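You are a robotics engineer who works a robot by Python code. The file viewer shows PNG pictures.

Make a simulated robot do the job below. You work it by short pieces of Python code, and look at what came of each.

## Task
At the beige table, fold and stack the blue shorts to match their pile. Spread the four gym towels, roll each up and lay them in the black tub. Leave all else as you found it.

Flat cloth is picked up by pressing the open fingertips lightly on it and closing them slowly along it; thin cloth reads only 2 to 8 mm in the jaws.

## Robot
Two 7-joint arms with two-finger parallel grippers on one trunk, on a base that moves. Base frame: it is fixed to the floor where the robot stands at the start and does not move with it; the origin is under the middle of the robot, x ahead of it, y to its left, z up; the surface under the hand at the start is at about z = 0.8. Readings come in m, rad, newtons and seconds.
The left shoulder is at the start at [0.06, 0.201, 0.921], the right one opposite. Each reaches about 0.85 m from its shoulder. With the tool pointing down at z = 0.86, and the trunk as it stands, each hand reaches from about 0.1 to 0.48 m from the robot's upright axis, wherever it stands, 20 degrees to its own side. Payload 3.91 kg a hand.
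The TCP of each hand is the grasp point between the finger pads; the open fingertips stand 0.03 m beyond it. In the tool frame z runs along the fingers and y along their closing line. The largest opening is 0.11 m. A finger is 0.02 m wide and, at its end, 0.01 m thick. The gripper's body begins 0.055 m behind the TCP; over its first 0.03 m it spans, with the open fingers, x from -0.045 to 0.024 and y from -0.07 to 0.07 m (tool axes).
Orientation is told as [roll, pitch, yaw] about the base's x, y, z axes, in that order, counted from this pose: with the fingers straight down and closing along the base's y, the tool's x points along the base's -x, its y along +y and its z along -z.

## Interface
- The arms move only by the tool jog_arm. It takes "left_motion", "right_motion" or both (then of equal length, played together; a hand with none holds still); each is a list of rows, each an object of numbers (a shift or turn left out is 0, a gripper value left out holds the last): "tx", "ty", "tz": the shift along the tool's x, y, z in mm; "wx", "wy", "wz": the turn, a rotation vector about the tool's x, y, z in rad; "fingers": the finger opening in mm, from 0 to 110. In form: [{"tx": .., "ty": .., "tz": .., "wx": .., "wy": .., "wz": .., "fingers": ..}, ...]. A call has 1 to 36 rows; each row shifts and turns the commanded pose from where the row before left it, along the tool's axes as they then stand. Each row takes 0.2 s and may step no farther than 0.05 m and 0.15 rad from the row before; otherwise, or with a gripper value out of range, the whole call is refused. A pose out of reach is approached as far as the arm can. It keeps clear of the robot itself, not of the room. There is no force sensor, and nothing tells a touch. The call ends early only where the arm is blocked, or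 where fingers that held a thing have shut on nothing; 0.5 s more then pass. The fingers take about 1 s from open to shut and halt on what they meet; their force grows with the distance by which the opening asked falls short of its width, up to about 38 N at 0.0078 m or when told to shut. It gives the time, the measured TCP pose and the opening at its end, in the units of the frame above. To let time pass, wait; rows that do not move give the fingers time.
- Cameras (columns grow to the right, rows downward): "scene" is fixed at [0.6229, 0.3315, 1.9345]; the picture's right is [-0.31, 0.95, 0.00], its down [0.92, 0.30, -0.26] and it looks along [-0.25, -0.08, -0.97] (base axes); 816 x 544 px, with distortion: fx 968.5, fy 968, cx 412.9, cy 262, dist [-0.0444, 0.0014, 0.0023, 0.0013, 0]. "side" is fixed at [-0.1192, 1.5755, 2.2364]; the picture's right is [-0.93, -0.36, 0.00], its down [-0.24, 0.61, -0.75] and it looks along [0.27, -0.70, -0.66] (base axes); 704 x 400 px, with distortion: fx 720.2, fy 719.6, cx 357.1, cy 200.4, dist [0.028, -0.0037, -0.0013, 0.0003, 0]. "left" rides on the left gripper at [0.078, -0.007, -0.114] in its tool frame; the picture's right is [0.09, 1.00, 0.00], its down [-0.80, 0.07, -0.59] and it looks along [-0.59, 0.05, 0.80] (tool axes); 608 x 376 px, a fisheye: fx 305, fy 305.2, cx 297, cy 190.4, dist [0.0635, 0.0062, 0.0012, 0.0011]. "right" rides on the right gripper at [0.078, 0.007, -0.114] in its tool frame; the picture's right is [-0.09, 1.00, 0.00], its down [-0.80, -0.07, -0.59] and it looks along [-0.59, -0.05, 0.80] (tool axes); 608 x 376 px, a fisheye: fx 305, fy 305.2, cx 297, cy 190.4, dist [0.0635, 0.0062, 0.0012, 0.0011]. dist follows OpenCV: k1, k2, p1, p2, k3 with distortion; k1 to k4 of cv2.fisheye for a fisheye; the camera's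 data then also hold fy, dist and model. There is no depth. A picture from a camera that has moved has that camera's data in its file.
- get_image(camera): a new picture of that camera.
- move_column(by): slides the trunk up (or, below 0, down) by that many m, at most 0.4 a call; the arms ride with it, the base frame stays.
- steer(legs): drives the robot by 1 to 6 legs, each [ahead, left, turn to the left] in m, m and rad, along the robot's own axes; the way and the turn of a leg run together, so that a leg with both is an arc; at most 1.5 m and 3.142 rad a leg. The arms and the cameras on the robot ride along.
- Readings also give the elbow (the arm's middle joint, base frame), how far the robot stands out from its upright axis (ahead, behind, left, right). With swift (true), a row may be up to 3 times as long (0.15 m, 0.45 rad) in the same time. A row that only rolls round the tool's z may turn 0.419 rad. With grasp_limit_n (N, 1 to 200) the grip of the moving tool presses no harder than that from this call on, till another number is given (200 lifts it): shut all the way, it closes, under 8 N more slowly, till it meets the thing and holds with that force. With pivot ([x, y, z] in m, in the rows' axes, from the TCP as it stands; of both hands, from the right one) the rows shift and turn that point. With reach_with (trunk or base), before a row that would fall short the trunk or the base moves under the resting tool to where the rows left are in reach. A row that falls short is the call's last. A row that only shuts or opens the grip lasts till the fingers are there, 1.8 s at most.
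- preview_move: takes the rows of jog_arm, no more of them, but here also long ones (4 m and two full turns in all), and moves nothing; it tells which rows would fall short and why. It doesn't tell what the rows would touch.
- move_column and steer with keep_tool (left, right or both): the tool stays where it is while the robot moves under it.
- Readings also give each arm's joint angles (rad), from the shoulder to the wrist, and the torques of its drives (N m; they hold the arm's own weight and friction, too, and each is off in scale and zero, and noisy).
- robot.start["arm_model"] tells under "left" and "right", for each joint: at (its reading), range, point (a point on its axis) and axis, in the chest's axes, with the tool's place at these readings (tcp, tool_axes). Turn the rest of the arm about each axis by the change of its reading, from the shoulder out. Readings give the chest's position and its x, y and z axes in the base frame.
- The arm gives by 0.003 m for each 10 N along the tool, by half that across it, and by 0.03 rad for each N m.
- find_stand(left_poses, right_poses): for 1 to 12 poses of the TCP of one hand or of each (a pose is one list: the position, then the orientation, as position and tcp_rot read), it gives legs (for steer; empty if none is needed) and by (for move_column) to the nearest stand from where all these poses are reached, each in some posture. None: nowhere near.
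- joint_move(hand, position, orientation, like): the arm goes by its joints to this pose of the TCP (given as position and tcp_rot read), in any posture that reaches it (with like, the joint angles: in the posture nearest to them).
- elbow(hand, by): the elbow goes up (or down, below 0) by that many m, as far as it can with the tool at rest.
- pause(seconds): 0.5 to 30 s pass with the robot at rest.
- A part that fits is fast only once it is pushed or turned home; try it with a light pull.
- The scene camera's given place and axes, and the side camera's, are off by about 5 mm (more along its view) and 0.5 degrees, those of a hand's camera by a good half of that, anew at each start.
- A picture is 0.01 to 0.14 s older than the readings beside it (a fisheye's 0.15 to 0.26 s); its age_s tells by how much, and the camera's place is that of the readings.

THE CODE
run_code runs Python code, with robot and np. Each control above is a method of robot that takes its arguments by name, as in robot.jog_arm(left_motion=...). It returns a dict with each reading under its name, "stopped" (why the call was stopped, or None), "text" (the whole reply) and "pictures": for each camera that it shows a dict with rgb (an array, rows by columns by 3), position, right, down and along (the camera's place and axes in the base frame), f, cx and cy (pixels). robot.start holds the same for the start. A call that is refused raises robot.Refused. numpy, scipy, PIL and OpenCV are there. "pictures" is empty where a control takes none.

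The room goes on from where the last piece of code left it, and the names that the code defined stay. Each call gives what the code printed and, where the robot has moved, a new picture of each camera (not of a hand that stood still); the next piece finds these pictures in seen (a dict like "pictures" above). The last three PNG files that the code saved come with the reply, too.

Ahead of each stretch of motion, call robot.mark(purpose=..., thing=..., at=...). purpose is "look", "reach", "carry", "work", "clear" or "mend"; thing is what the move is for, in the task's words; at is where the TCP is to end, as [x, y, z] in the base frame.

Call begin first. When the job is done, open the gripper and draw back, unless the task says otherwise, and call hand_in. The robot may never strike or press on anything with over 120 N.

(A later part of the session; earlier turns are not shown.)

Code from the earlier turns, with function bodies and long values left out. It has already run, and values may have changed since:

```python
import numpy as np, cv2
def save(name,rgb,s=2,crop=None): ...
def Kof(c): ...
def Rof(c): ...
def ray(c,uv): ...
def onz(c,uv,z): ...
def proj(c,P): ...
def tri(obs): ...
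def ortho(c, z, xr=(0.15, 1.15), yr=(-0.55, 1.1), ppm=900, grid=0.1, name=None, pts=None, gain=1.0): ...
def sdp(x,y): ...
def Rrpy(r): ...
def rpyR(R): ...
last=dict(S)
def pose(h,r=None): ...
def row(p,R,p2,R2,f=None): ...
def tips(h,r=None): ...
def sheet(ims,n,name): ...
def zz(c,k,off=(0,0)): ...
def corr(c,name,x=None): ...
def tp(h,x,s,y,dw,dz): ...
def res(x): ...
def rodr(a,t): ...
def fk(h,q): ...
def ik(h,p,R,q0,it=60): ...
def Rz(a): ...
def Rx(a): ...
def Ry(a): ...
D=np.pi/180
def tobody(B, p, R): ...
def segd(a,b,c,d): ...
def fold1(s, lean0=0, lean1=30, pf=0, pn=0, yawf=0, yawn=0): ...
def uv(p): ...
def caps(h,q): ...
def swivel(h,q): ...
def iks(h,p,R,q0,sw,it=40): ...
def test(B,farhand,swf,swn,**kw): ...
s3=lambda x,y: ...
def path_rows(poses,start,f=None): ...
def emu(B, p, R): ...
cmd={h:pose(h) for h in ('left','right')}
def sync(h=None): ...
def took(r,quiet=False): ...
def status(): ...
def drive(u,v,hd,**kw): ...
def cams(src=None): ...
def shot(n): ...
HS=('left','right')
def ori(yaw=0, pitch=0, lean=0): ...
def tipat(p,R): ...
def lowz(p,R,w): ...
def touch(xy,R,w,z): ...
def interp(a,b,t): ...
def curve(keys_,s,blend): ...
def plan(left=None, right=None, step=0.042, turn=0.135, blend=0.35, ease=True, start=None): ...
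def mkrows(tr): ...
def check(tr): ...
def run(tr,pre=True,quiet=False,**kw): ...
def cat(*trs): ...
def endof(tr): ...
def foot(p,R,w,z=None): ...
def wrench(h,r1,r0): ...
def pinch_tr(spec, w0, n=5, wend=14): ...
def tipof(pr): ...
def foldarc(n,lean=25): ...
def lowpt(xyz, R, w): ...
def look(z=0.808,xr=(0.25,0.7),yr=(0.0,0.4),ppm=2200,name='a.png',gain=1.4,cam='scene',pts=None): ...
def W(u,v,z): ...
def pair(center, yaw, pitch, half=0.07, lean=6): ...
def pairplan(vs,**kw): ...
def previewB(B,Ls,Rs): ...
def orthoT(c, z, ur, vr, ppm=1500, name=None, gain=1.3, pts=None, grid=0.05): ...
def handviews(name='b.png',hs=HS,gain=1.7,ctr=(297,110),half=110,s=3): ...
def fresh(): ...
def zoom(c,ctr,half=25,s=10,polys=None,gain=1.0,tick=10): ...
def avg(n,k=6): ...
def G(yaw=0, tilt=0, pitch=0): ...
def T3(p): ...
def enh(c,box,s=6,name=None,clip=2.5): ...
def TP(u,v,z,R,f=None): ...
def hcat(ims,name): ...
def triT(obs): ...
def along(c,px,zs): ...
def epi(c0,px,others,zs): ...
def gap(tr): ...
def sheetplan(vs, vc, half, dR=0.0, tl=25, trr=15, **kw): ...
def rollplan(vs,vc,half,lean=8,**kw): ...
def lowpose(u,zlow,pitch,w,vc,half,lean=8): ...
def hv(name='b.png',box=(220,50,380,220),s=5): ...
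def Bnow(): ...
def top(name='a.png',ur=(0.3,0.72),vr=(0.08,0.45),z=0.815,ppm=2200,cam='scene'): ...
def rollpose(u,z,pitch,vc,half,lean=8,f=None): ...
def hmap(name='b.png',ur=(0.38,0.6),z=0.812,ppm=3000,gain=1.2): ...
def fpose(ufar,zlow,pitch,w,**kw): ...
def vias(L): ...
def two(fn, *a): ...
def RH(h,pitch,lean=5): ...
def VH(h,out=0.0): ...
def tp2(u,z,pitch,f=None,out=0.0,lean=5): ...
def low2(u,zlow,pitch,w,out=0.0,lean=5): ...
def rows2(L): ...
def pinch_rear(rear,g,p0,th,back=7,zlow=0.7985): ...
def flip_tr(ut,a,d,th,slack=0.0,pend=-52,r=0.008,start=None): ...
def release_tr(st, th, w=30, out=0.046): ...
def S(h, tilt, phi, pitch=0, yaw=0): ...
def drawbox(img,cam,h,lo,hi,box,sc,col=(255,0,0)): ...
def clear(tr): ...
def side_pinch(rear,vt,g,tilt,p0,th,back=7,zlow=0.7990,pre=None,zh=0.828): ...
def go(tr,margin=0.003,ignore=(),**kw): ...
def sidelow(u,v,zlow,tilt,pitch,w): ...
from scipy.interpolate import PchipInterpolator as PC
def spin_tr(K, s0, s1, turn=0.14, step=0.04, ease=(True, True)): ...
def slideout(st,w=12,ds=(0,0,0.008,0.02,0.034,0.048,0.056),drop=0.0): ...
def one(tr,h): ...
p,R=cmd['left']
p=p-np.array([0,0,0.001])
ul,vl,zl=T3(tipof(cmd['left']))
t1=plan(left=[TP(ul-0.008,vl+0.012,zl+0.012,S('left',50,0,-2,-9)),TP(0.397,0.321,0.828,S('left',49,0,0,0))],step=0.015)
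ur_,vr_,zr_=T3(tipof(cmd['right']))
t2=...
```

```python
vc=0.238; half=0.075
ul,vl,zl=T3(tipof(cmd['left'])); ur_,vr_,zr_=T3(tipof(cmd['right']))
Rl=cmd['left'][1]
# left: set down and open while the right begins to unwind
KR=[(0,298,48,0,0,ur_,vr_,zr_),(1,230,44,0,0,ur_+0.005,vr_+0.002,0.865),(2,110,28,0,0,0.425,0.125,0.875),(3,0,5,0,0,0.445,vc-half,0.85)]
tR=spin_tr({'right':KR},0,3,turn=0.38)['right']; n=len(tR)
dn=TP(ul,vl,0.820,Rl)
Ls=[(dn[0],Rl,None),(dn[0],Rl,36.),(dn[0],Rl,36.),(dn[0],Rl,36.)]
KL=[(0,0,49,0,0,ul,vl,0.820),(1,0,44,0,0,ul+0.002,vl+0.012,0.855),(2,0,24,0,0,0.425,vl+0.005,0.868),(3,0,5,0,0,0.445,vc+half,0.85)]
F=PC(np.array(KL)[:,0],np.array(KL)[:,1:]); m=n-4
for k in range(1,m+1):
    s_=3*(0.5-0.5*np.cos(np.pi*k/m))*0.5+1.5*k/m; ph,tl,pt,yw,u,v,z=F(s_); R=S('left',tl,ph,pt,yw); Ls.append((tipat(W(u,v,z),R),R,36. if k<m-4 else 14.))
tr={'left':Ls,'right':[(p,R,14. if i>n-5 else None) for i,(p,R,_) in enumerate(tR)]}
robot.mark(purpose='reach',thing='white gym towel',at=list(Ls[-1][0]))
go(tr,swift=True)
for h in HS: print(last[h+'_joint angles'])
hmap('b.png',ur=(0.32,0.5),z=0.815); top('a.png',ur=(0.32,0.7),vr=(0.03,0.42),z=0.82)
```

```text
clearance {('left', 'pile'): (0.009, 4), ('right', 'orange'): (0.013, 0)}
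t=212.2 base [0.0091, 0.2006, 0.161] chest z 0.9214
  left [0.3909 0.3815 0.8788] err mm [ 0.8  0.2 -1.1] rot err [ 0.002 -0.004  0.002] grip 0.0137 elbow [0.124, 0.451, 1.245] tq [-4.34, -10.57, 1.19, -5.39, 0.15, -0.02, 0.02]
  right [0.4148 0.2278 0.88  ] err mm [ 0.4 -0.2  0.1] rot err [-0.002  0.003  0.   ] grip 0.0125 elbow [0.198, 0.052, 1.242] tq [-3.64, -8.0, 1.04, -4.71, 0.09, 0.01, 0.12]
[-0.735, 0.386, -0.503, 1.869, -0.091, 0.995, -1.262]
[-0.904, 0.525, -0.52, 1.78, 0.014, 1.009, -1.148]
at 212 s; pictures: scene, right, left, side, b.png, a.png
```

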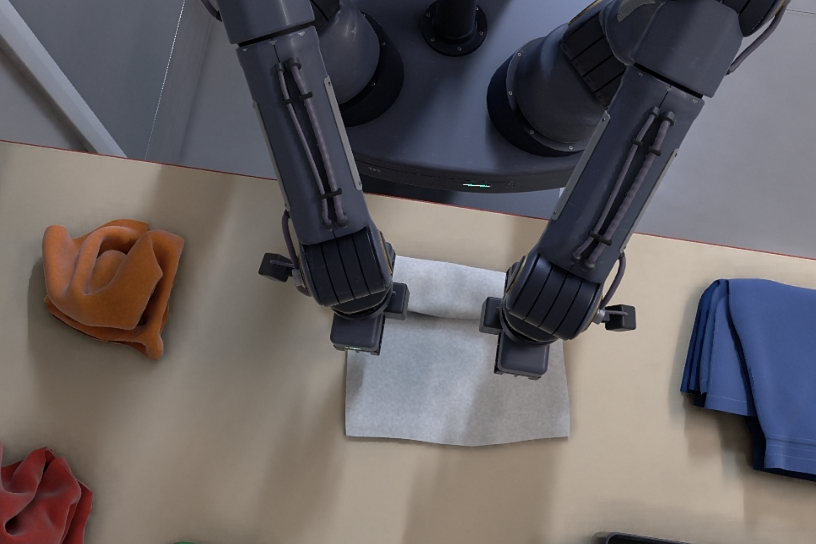

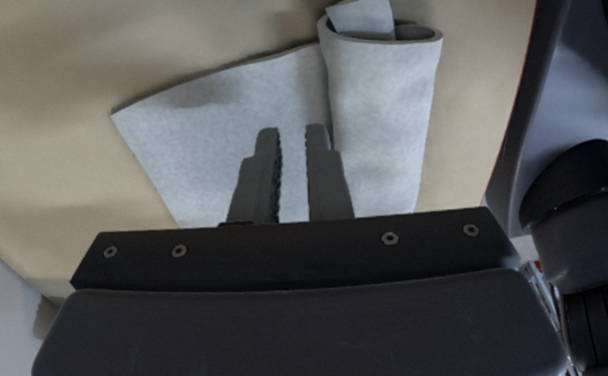

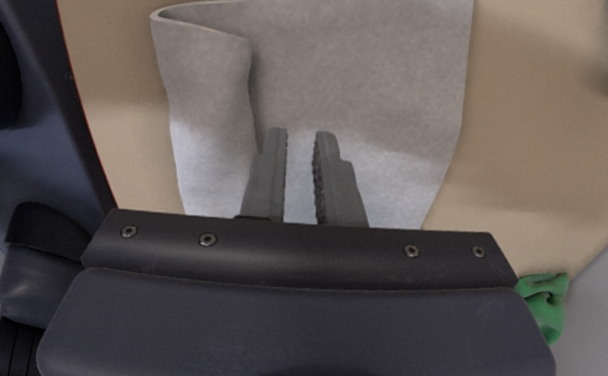

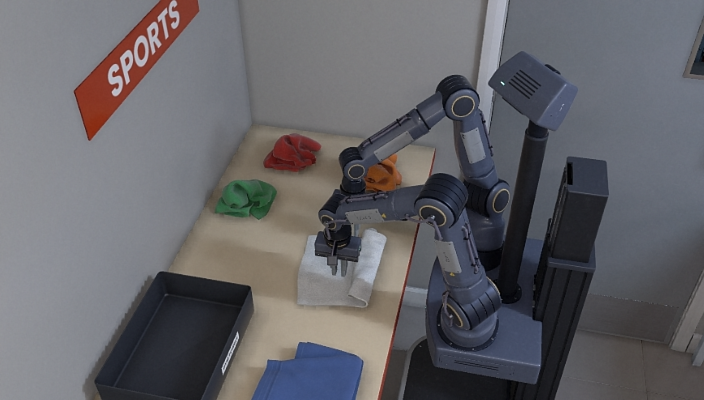

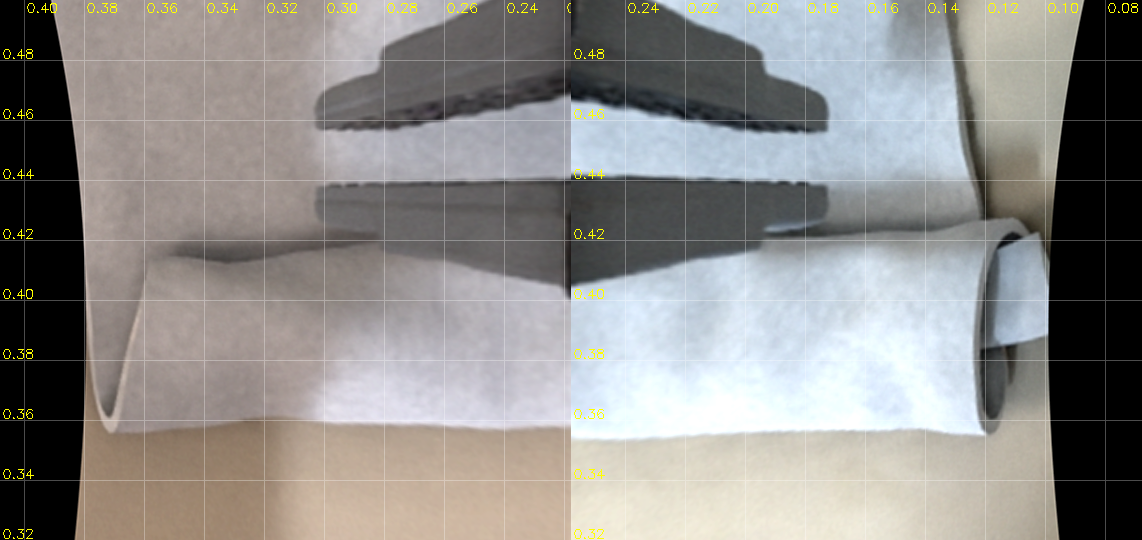

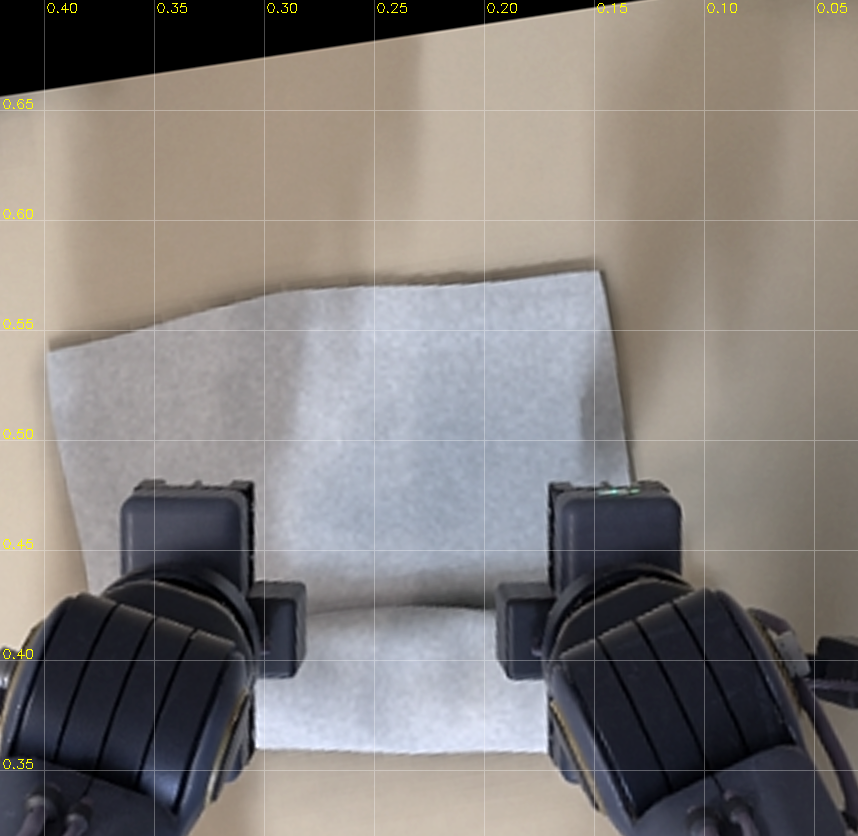

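```python
def cinch_tr(ufar,w1,w0=14,zl=0.8018,n=5):
    ufar=np.array(ufar,float); w1=np.broadcast_to(np.array(w1,float),(2,))
    def P(w,z):
        pt=-np.degrees(np.arcsin(0.0042/(np.mean(w)/1000+0.007)))
        return low2(ufar-np.array(w)/2000,z,pt,w)
    w=np.array([w0,w0],float)
    t1=plan(**vias([P(w,0.825),P(w,zl)]),step=[0.03,0.016])
    L=[]
    ws=[w+(w1-w)*k/n for k in range(1,n+1)]
    for k in range(n+1):
        wp=w if k==0 else ws[k-1]; wc=ws[min(k,n-1)]       # the jaws lag the arm by about a row
        L.append(tuple((p,R,float(wc[i])) for i,(p,R,_) in enumerate(P(wp,zl))))
    return cat(t1,rows2(L+[L[-1]]))
tr=cinch_tr([0.450,0.453],[62,64])
robot.mark(purpose='work',thing='white gym towel',at=list(tr['left'][-1][0]))
go(tr)
hmap('b.png',ur=(0.30,0.48),z=0.815); top('a.png',ur=(0.30,0.62),vr=(0.03,0.42),z=0.82)
```

```text
clearance {}
t=215.0 base [0.0092, 0.2006, 0.161] chest z 0.9213
  left [0.3676 0.3776 0.8356] err mm [1.4 0.  0.8] rot err [ 0.004 -0.008  0.002] grip 0.0623 elbow [0.14, 0.445, 1.241] tq [-3.79, -7.7, 0.71, -2.61, 0.17, 0.41, 0.0]
  right [0.3939 0.2244 0.836 ] err mm [ 1.4 -0.2  1.2] rot err [ 0.006 -0.     0.001] grip 0.0638 elbow [0.21, 0.066, 1.236] tq [-3.1, -7.17, 1.34, -2.84, 0.16, 0.61, 0.08]
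at 215 s; pictures: scene, right, left, side, b.png, a.png
```

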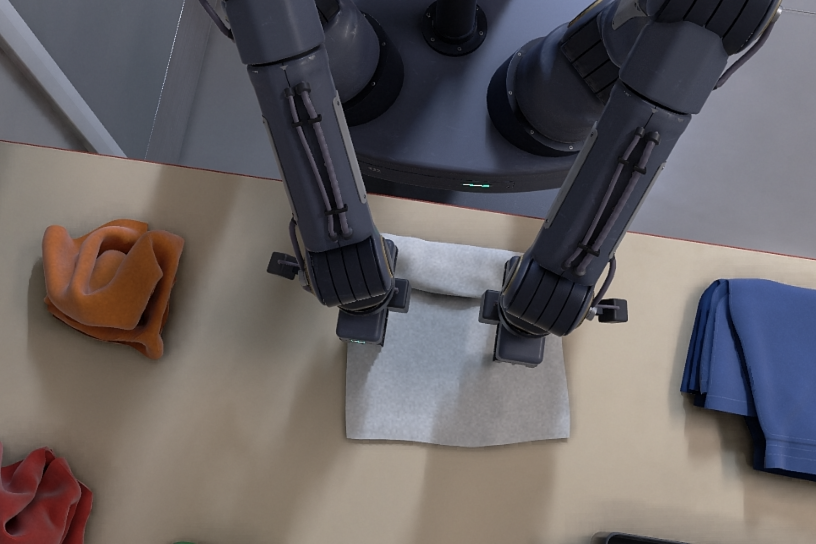

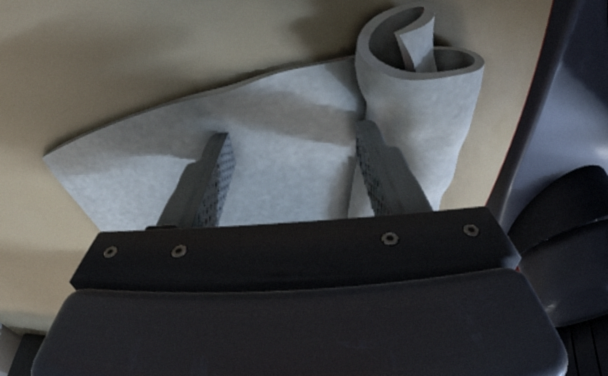

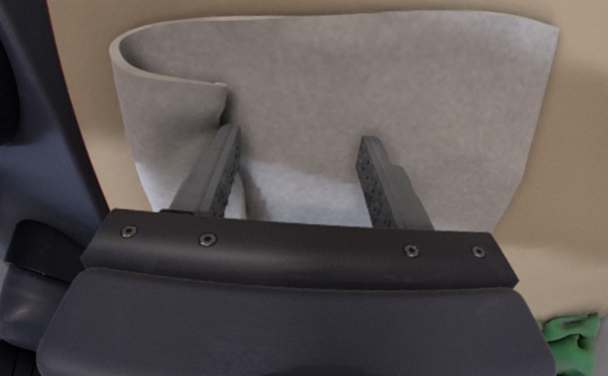

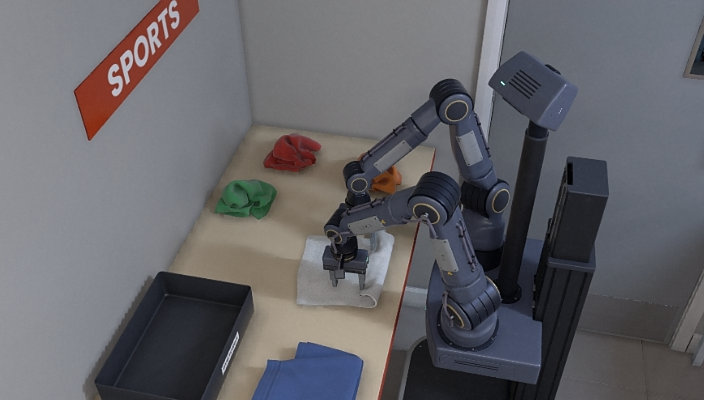

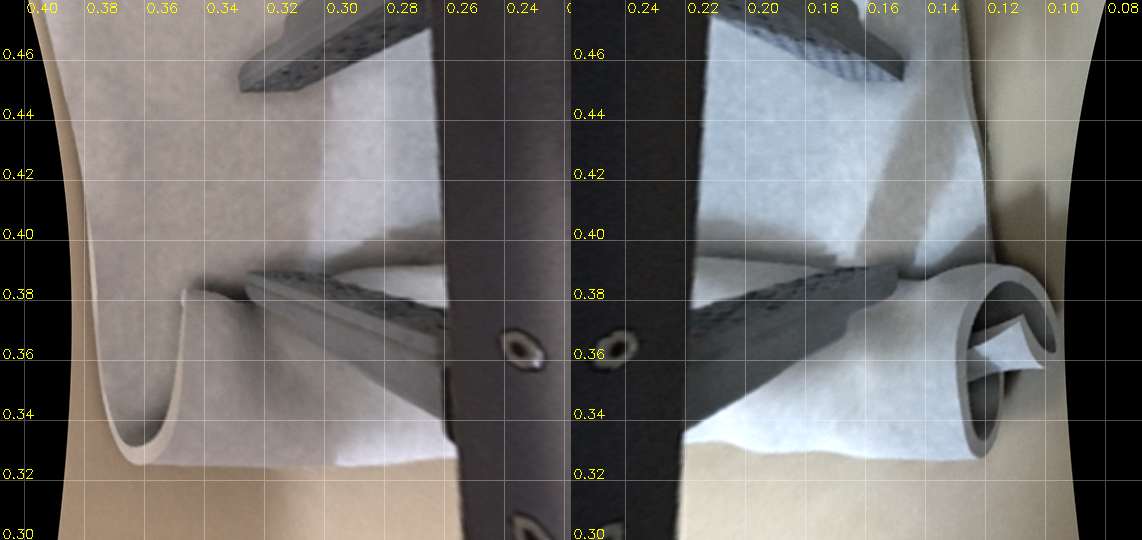

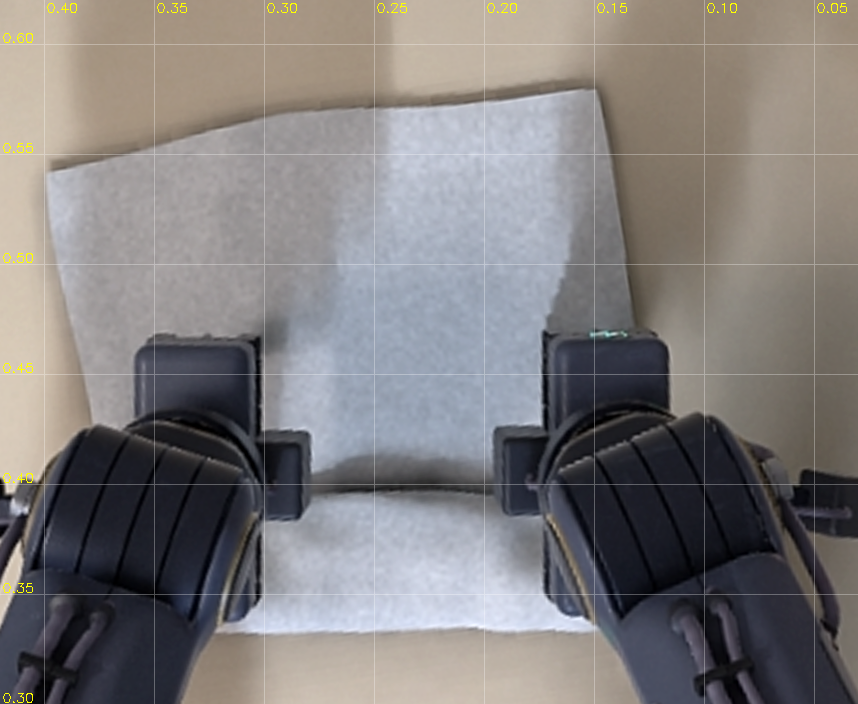

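```python
def far2(uf,z,pt,w): return low2(np.array(uf)-w/2000*np.cos(pt*D),z,pt,w)
Vs=[far2([0.455,0.458],0.808,-12,62),far2([0.452,0.455],0.810,-27,66),far2([0.405,0.408],0.8062,-27,80),far2([0.390,0.394],0.8055,-27,80),far2([0.352,0.355],0.8055,-27,80)]
tr=plan(**vias(Vs),step=[0.02,0.02,0.03,0.02,0.012])
robot.mark(purpose='work',thing='white gym towel',at=list(tr['left'][-1][0]))
go(tr)
hmap('b.png',ur=(0.28,0.46),z=0.815); top('a.png',ur=(0.27,0.62),vr=(0.03,0.42),z=0.82)
```

```text
clearance {}
t=217.4 base [0.0091, 0.2006, 0.161] chest z 0.921
  left [0.2772 0.3631 0.8536] err mm [ 0.7 -0.2 -0.6] rot err [ 0.005 -0.003  0.002] grip 0.0802 elbow [0.135, 0.452, 1.241] tq [-4.84, -9.97, 1.38, -3.57, 0.32, 0.42, 0.04]
  right [0.304  0.211  0.8538] err mm [ 0.3  0.5 -0.4] rot err [ 0.003 -0.004  0.   ] grip 0.0801 elbow [0.212, 0.054, 1.237] tq [-3.62, -7.39, 1.93, -3.86, 0.51, 0.67, 0.12]
at 217 s; pictures: scene, right, left, side, b.png, a.png
```

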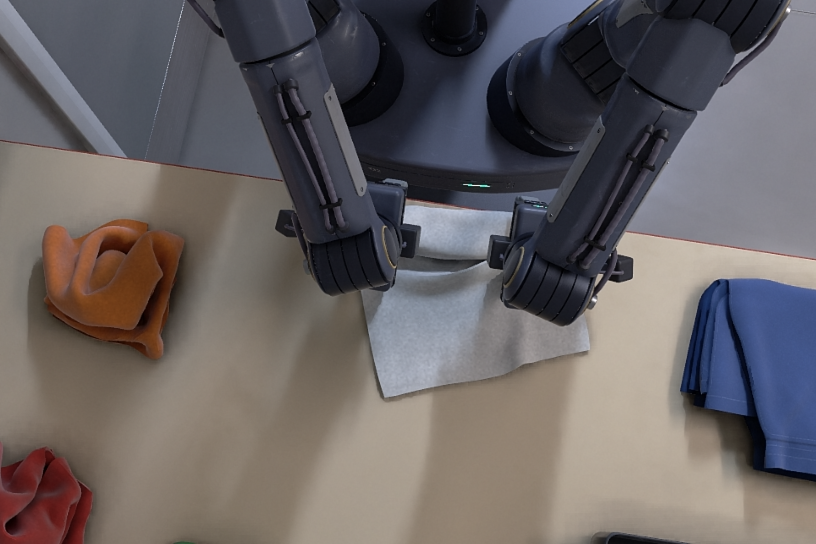

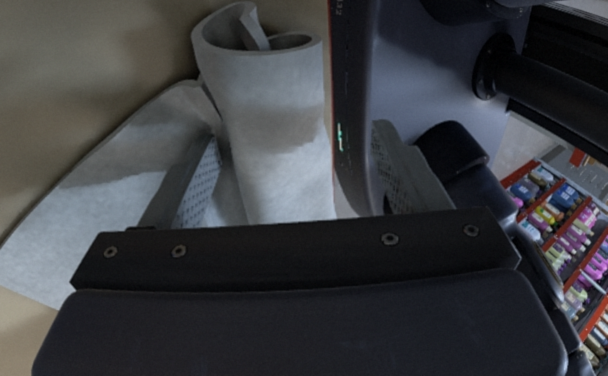

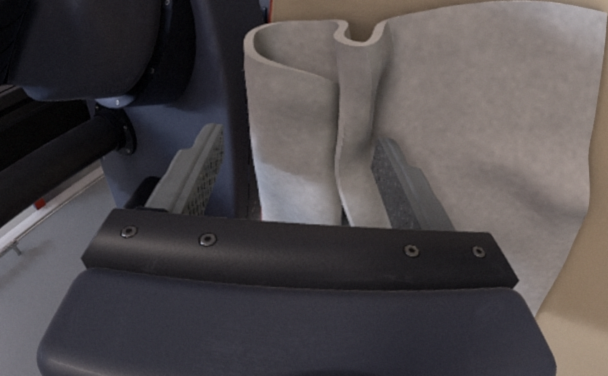

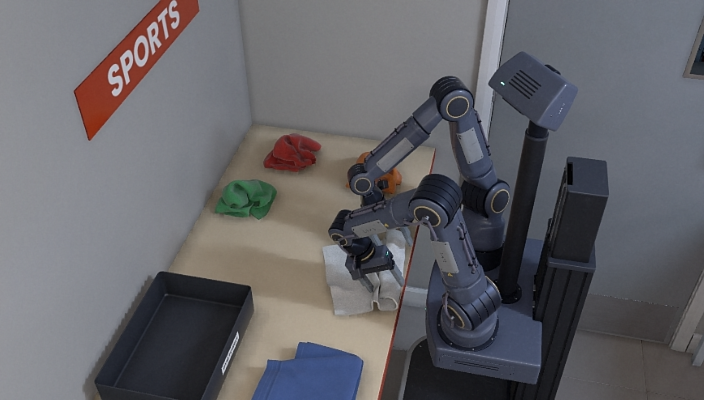

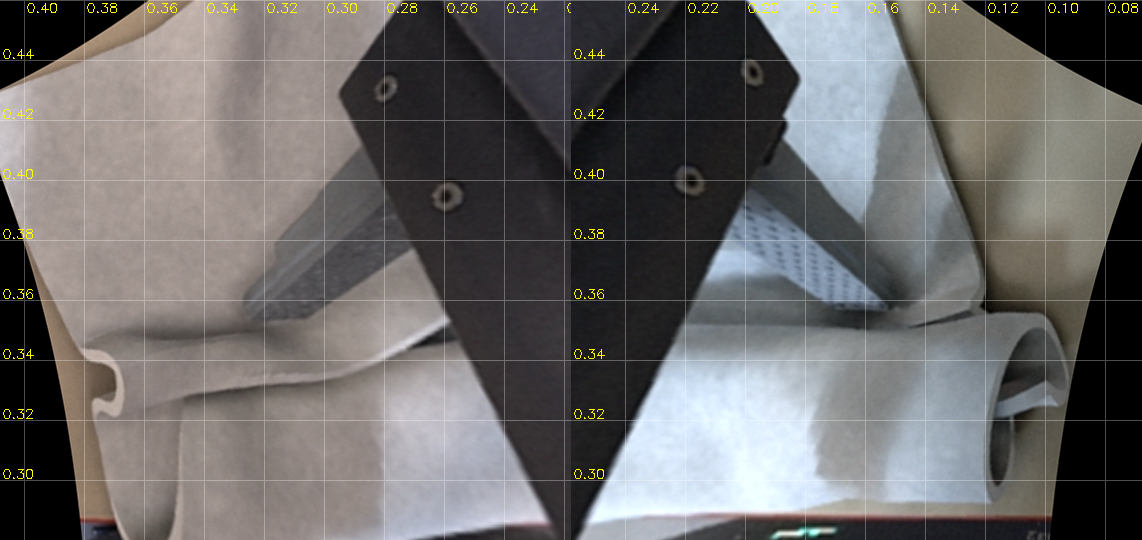

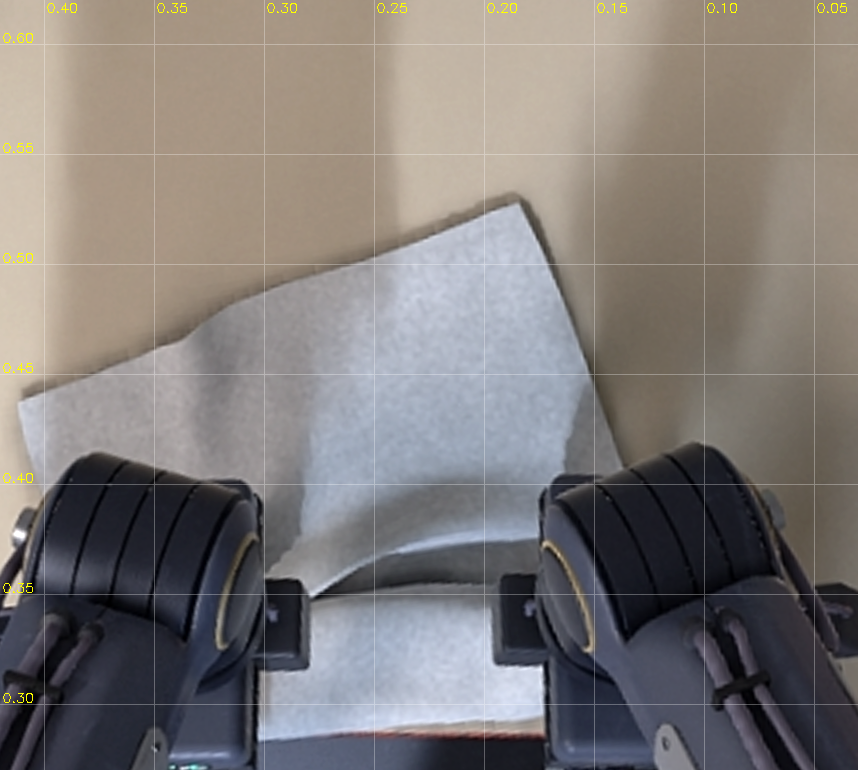

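```python
Vs=[far2([0.354,0.357],0.8015,-27,80),far2([0.375,0.372],0.8012,-27,80),far2([0.445,0.412],0.8012,-27,80)]
tr=plan(**vias(Vs),step=[0.006,0.015,0.022],blend=0.2)
robot.mark(purpose='mend',thing='white gym towel',at=list(tr['left'][-1][0]))
go(tr)
hmap('b.png',ur=(0.28,0.5),z=0.815); top('a.png',ur=(0.27,0.62),vr=(0.03,0.45),z=0.805)
```

```text
clearance {}
t=219.3 base [0.0091, 0.2006, 0.161] chest z 0.9213
  left [0.3677 0.3773 0.8523] err mm [-0.6 -0.6  2.4] rot err [ 0.006 -0.003  0.002] grip 0.0792 elbow [0.201, 0.431, 1.215] tq [-3.81, -10.2, 0.22, -3.97, -0.09, -0.73, 0.02]
  right [0.3588 0.2193 0.8519] err mm [-1.2 -0.1  2. ] rot err [ 0.003 -0.004  0.   ] grip 0.0792 elbow [0.242, 0.078, 1.22] tq [-2.95, -7.71, 0.31, -3.39, -0.29, -0.63, 0.08]
at 219 s; pictures: scene, right, left, side, b.png, a.png
```

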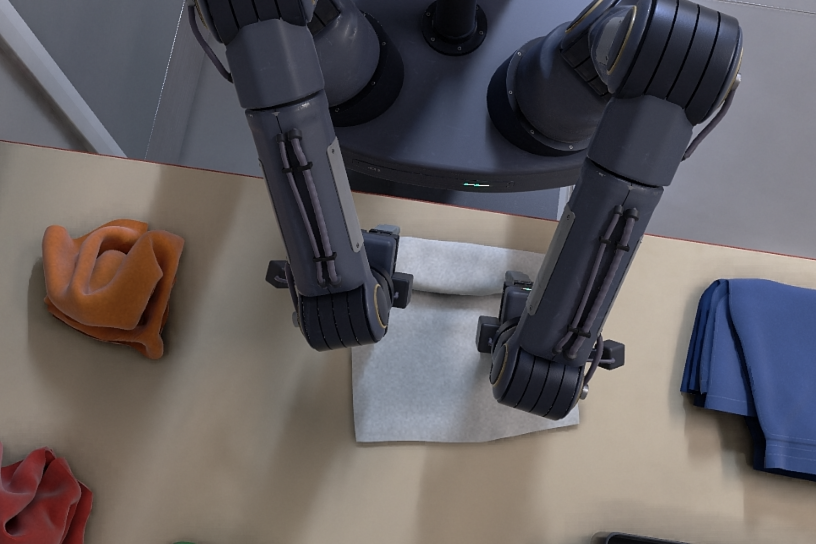

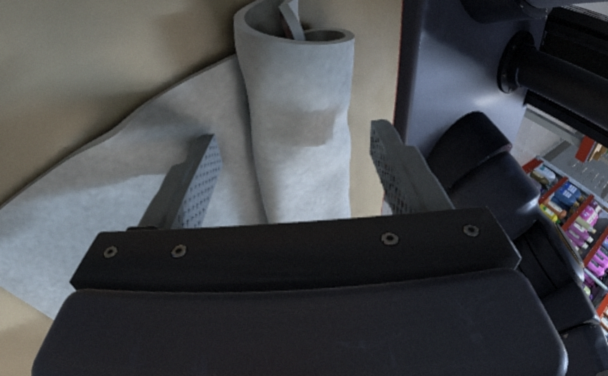

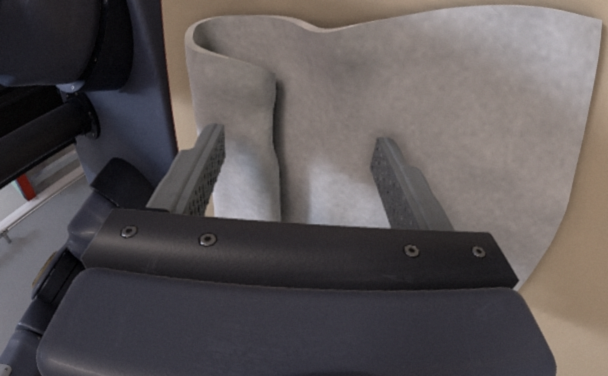

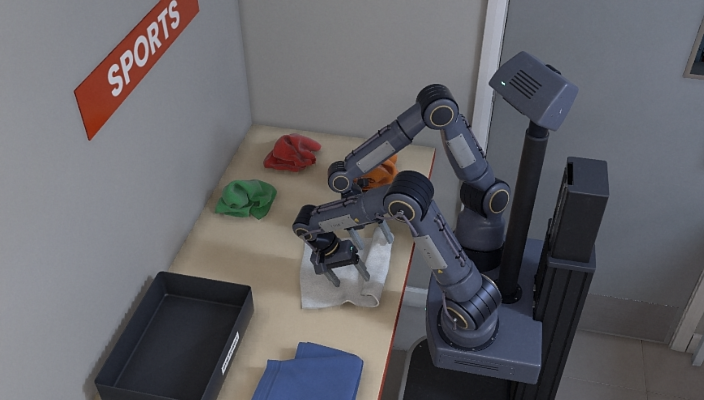

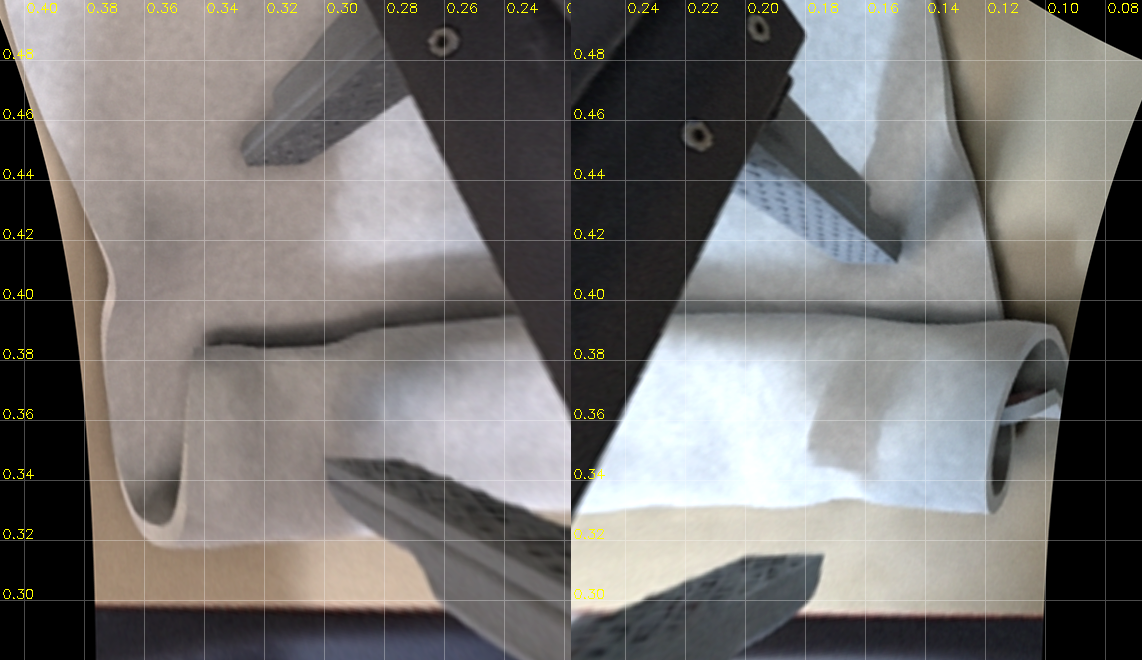

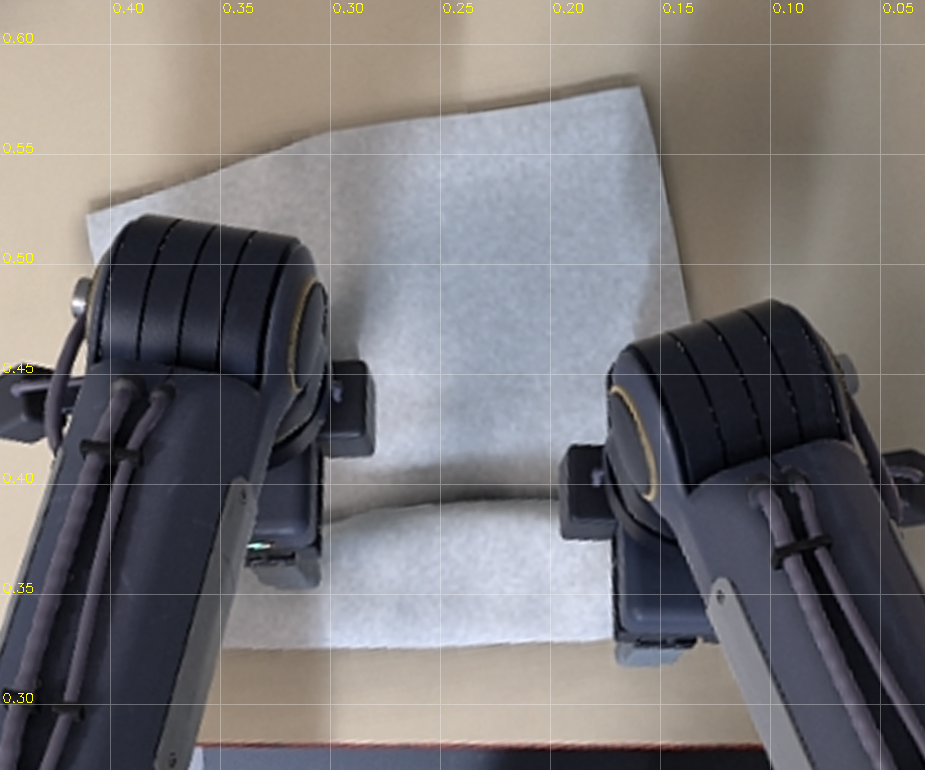

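```python
def push1(h,ulead,v,pitch,zlow=0.8025,w=0.0,lean=5):
    R=RH(h,pitch,lean); p=tipat(W(ulead-(0.007+w/2000)*np.cos(pitch*D),v,0.8),R); p[2]+=zlow-lowz(p,R,w); return (p,R,w)
Vs=[far2([0.445,0.41],0.838,-18,60)[1],push1('right',0.345,0.160,5,0.845),push1('right',0.318,0.160,14,0.835),push1('right',0.320,0.160,16),push1('right',0.385,0.160,30)]
tr=plan(right=Vs,step=[0.03,0.04,0.03,0.02,0.014],blend=0.25)
print(check(tr)[:300])
robot.mark(purpose='work',thing='white gym towel',at=list(tr['right'][-1][0]))
go(tr)
hv('b.png',(160,0,460,240),2); top('a.png',ur=(0.27,0.62),vr=(0.03,0.45),z=0.812)
```

```text
every row is in reach
clearance {}
t=222.1 base [0.0091, 0.2006, 0.161] chest z 0.9211
  left [0.3684 0.3775 0.8523] err mm [ 0.1 -0.4  2.4] rot err [ 0.006 -0.006  0.003] grip 0.0792 elbow [0.201, 0.431, 1.215] tq [-3.81, -10.62, 0.33, -3.87, -0.09, -0.5, -0.04]
  right [0.3341 0.2126 0.8323] err mm [-0.8  0.2 -0.3] rot err [-0.003 -0.002  0.003] grip 0.0 elbow [0.095, 0.051, 1.257] tq [-1.75, -3.89, -0.37, -3.57, -0.31, -0.25, 0.12]
at 222 s; pictures: scene, right, side, b.png, a.png
```

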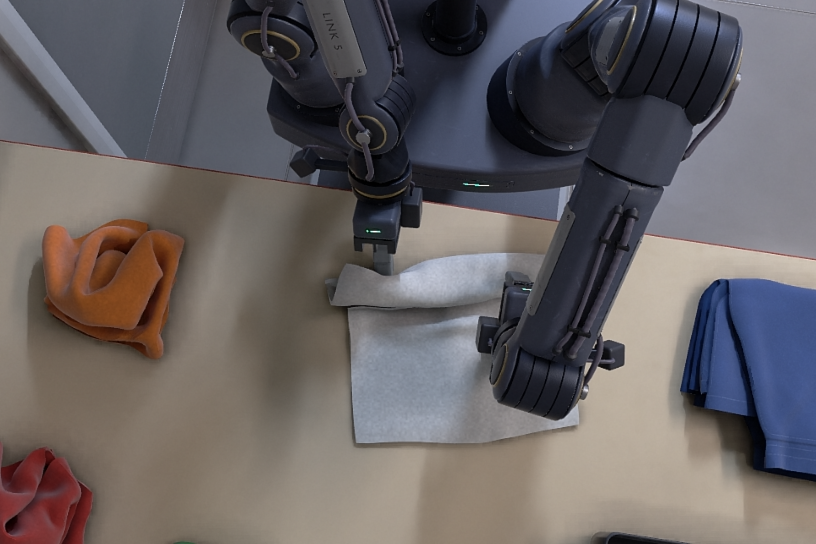

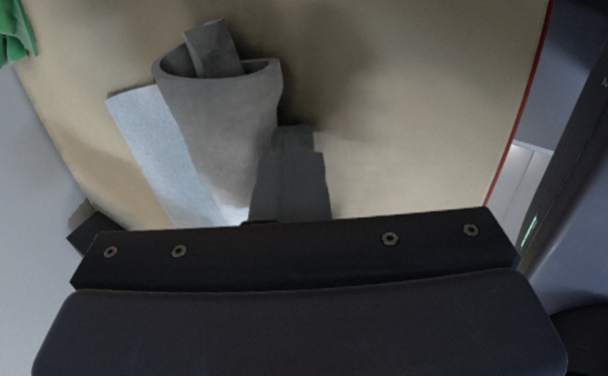

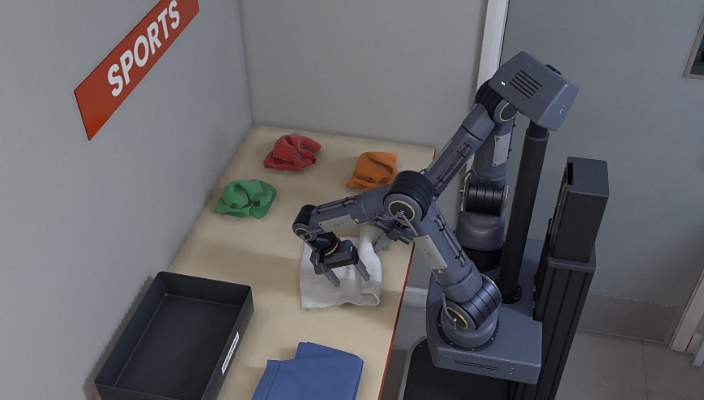

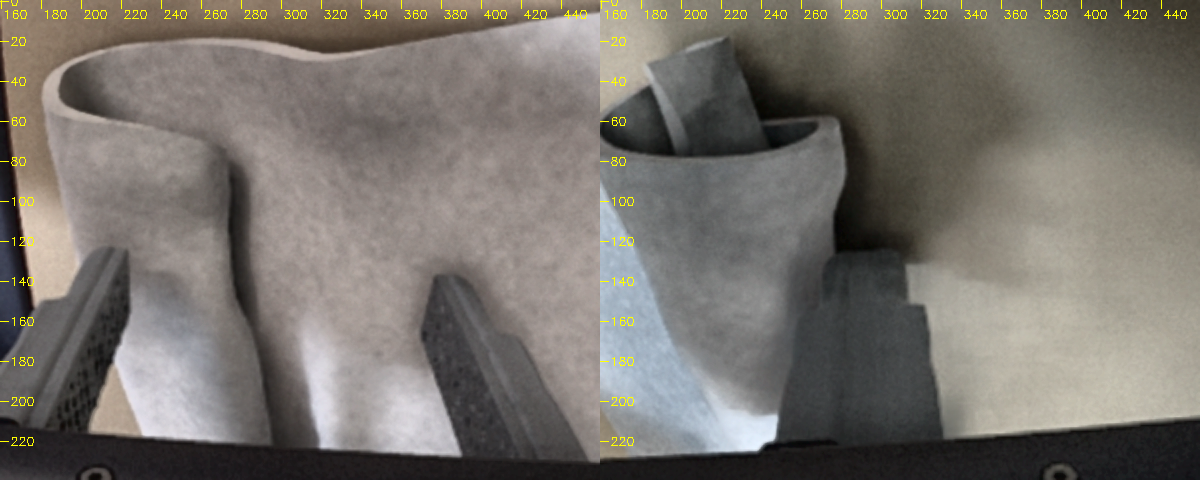

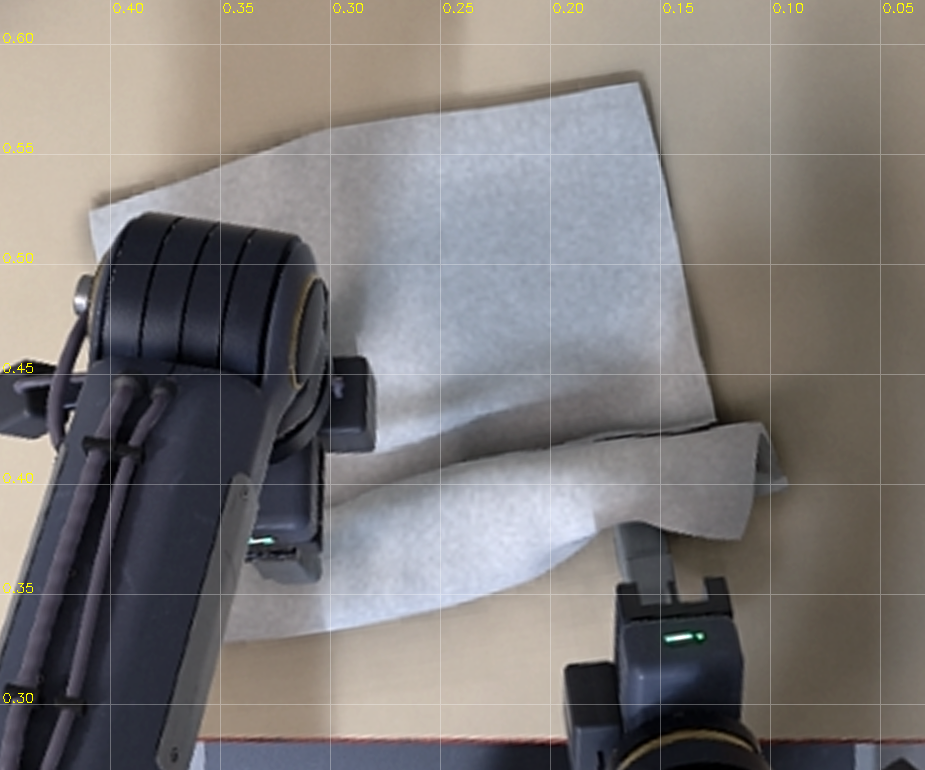

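```python
robot.mark(purpose='mend',thing='white gym towel',at=list(cmd['left'][0]+[0,0,0.08]))
r=robot.move_column(by=0.08); took(r,True); sync(); status()
for h in HS: print(last[h+'_joint angles'])
top('a.png',ur=(0.27,0.66),vr=(0.03,0.48),z=0.803)
```

```text
t=223.9 base [0.0091, 0.2006, 0.161] chest z 1.0012
  left [0.3685 0.378  0.9282] err mm [0. 0. 0.] rot err [0. 0. 0.] grip 0.0802 elbow [0.204, 0.429, 1.294] tq [-6.31, -15.86, 0.58, -5.24, 0.16, 0.52, 0.05]
  right [0.3351 0.2122 0.9122] err mm [0. 0. 0.] rot err [0. 0. 0.] grip 0.0 elbow [0.094, 0.051, 1.337] tq [-1.57, -3.98, 0.13, -3.97, -0.1, -0.11, 0.01]
[-0.557, 0.634, -0.452, 1.677, 0.091, 1.391, -1.388]
[-1.555, 0.471, -0.869, 2.41, -0.768, 0.258, -0.175]
at 224 s; pictures: scene, right, left, side, a.png
```

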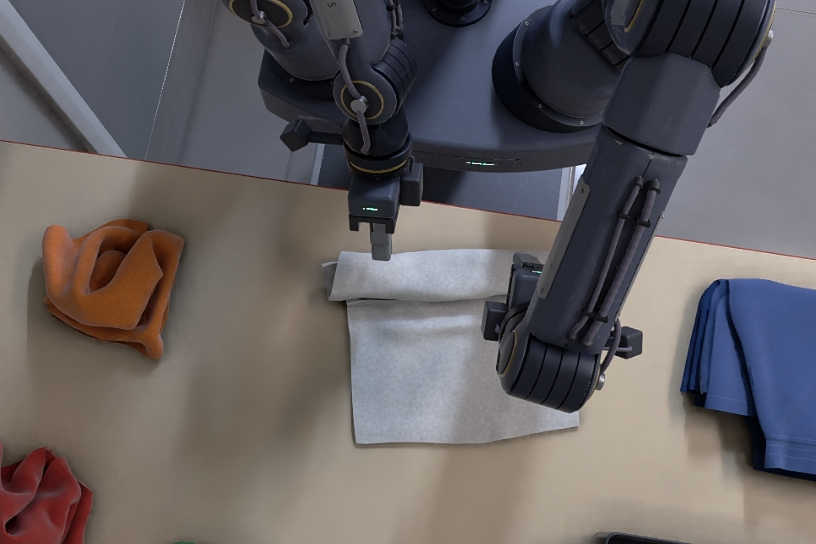

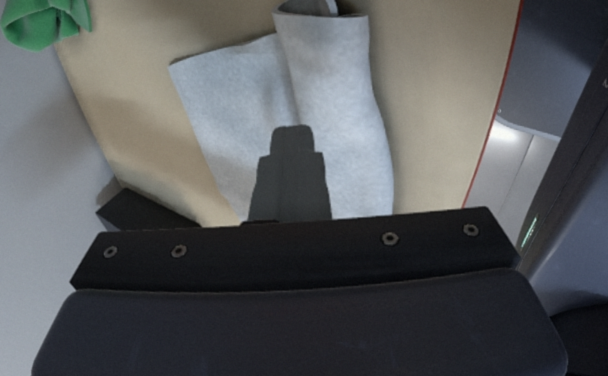

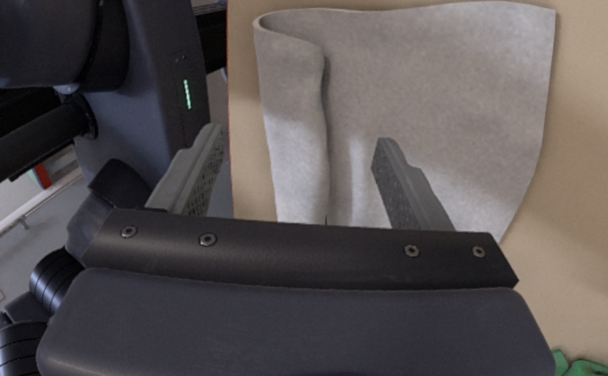

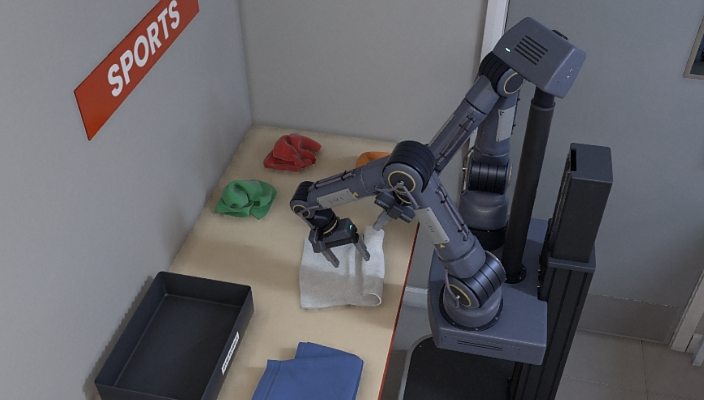

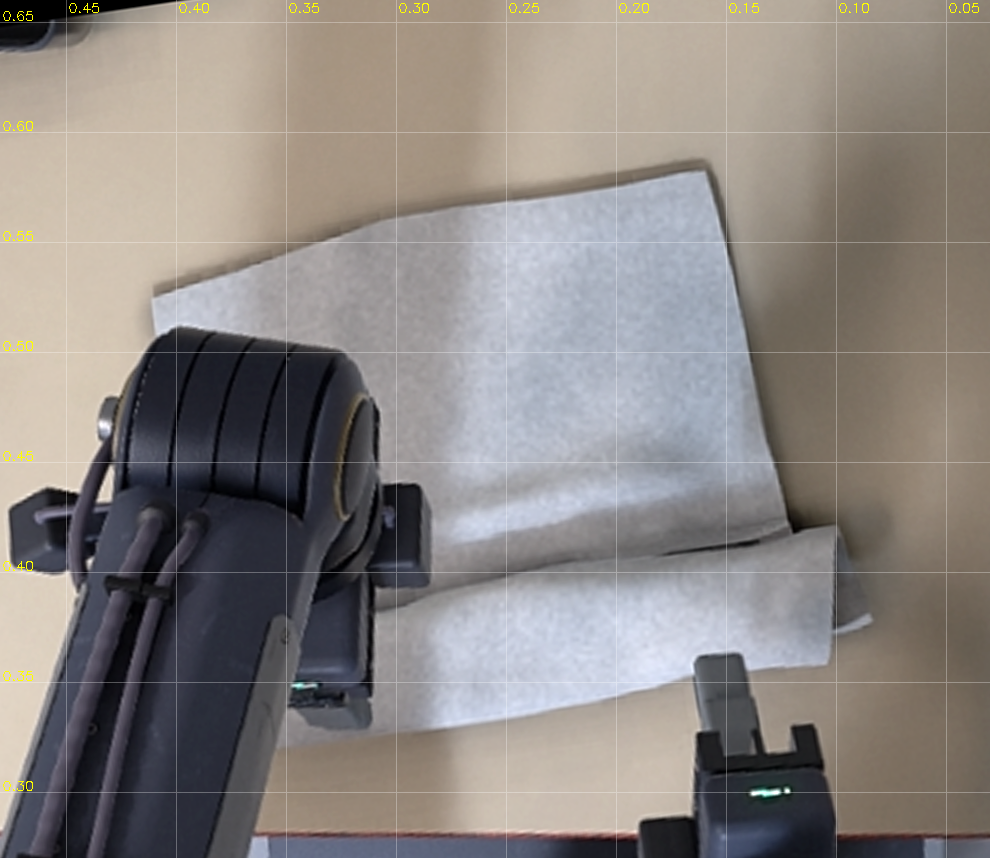

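```python
def edge_pinch(spec,g=22,back=7,th=2.5,zlow=0.7988,zh=0.835,pre=None,lean=12):
    # spec: hand -> (edge point uv, unit normal into the cloth uv, heading of the hand's fore axis in deg, pitch)
    w0=float(g+back); T1={};T2={}
    for h,(e,n,hd,pt) in spec.items():
        e=np.array(e);n=np.array(n)/np.linalg.norm(n); R=Rz(hd*D)@RH(h,pt,lean)
        def P(d,w,z): 
            q=e+n*d/1000; p=tipat(W(q[0],q[1],0.8),R); p[2]+=z-lowz(p,R,w); return (p,R,float(w))
        d0=(g-back)/2; d1=g-2-th/2
        T1[h]=(pre or {}).get(h,[])+[P(d0,w0,zh),P(d0,w0,zlow)]
        L=[]
        for k in (1/3,2/3,1):
            w=w0+(13-w0)*k; L.append(P(d0+(d1-d0)*(w0-w)/(w0-th),w,zlow))
        p,R,_=P(d1,th,zlow+0.0005); T2[h]=L+[(p,R,0.0)]*3
    n=len(next(iter(T1.values())))
    return plan(**T1,step=[0.042]*(n-1)+[0.018]),T2
spec={'left':((0.5305,0.395),(-0.946,-0.326),19,-5),'right':((0.579,0.1767),(-0.985,-0.174),10,-5)}
t1,t2=edge_pinch(spec)
robot.mark(purpose='mend',thing='white gym towel',at=list(t2['left'][-1][0]))
go(cat(t1,t2))
print(gap(t2)[-1]); hv('b.png',(220,50,380,220),4)
```

```text
clearance {}
t=227.1 base [0.0091, 0.2006, 0.161] chest z 1.0014
  left [0.4469 0.471  0.8339] err mm [ 1.9 -0.   2.6] rot err [-0.003 -0.004 -0.001] grip 0.0027 elbow [0.235, 0.474, 1.266] tq [-5.53, -14.51, 0.39, -2.73, -0.12, 0.37, 0.0]
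  right [0.5329 0.2531 0.837 ] err mm [ 1.9 -0.8  5.7] rot err [ 0.008 -0.003 -0.002] grip 0.0025 elbow [0.355, 0.063, 1.215] tq [-5.0, -9.36, 3.32, -1.24, 0.33, 0.07, 0.02]
0.22068349539083046
at 227 s; pictures: scene, right, left, side, b.png
```

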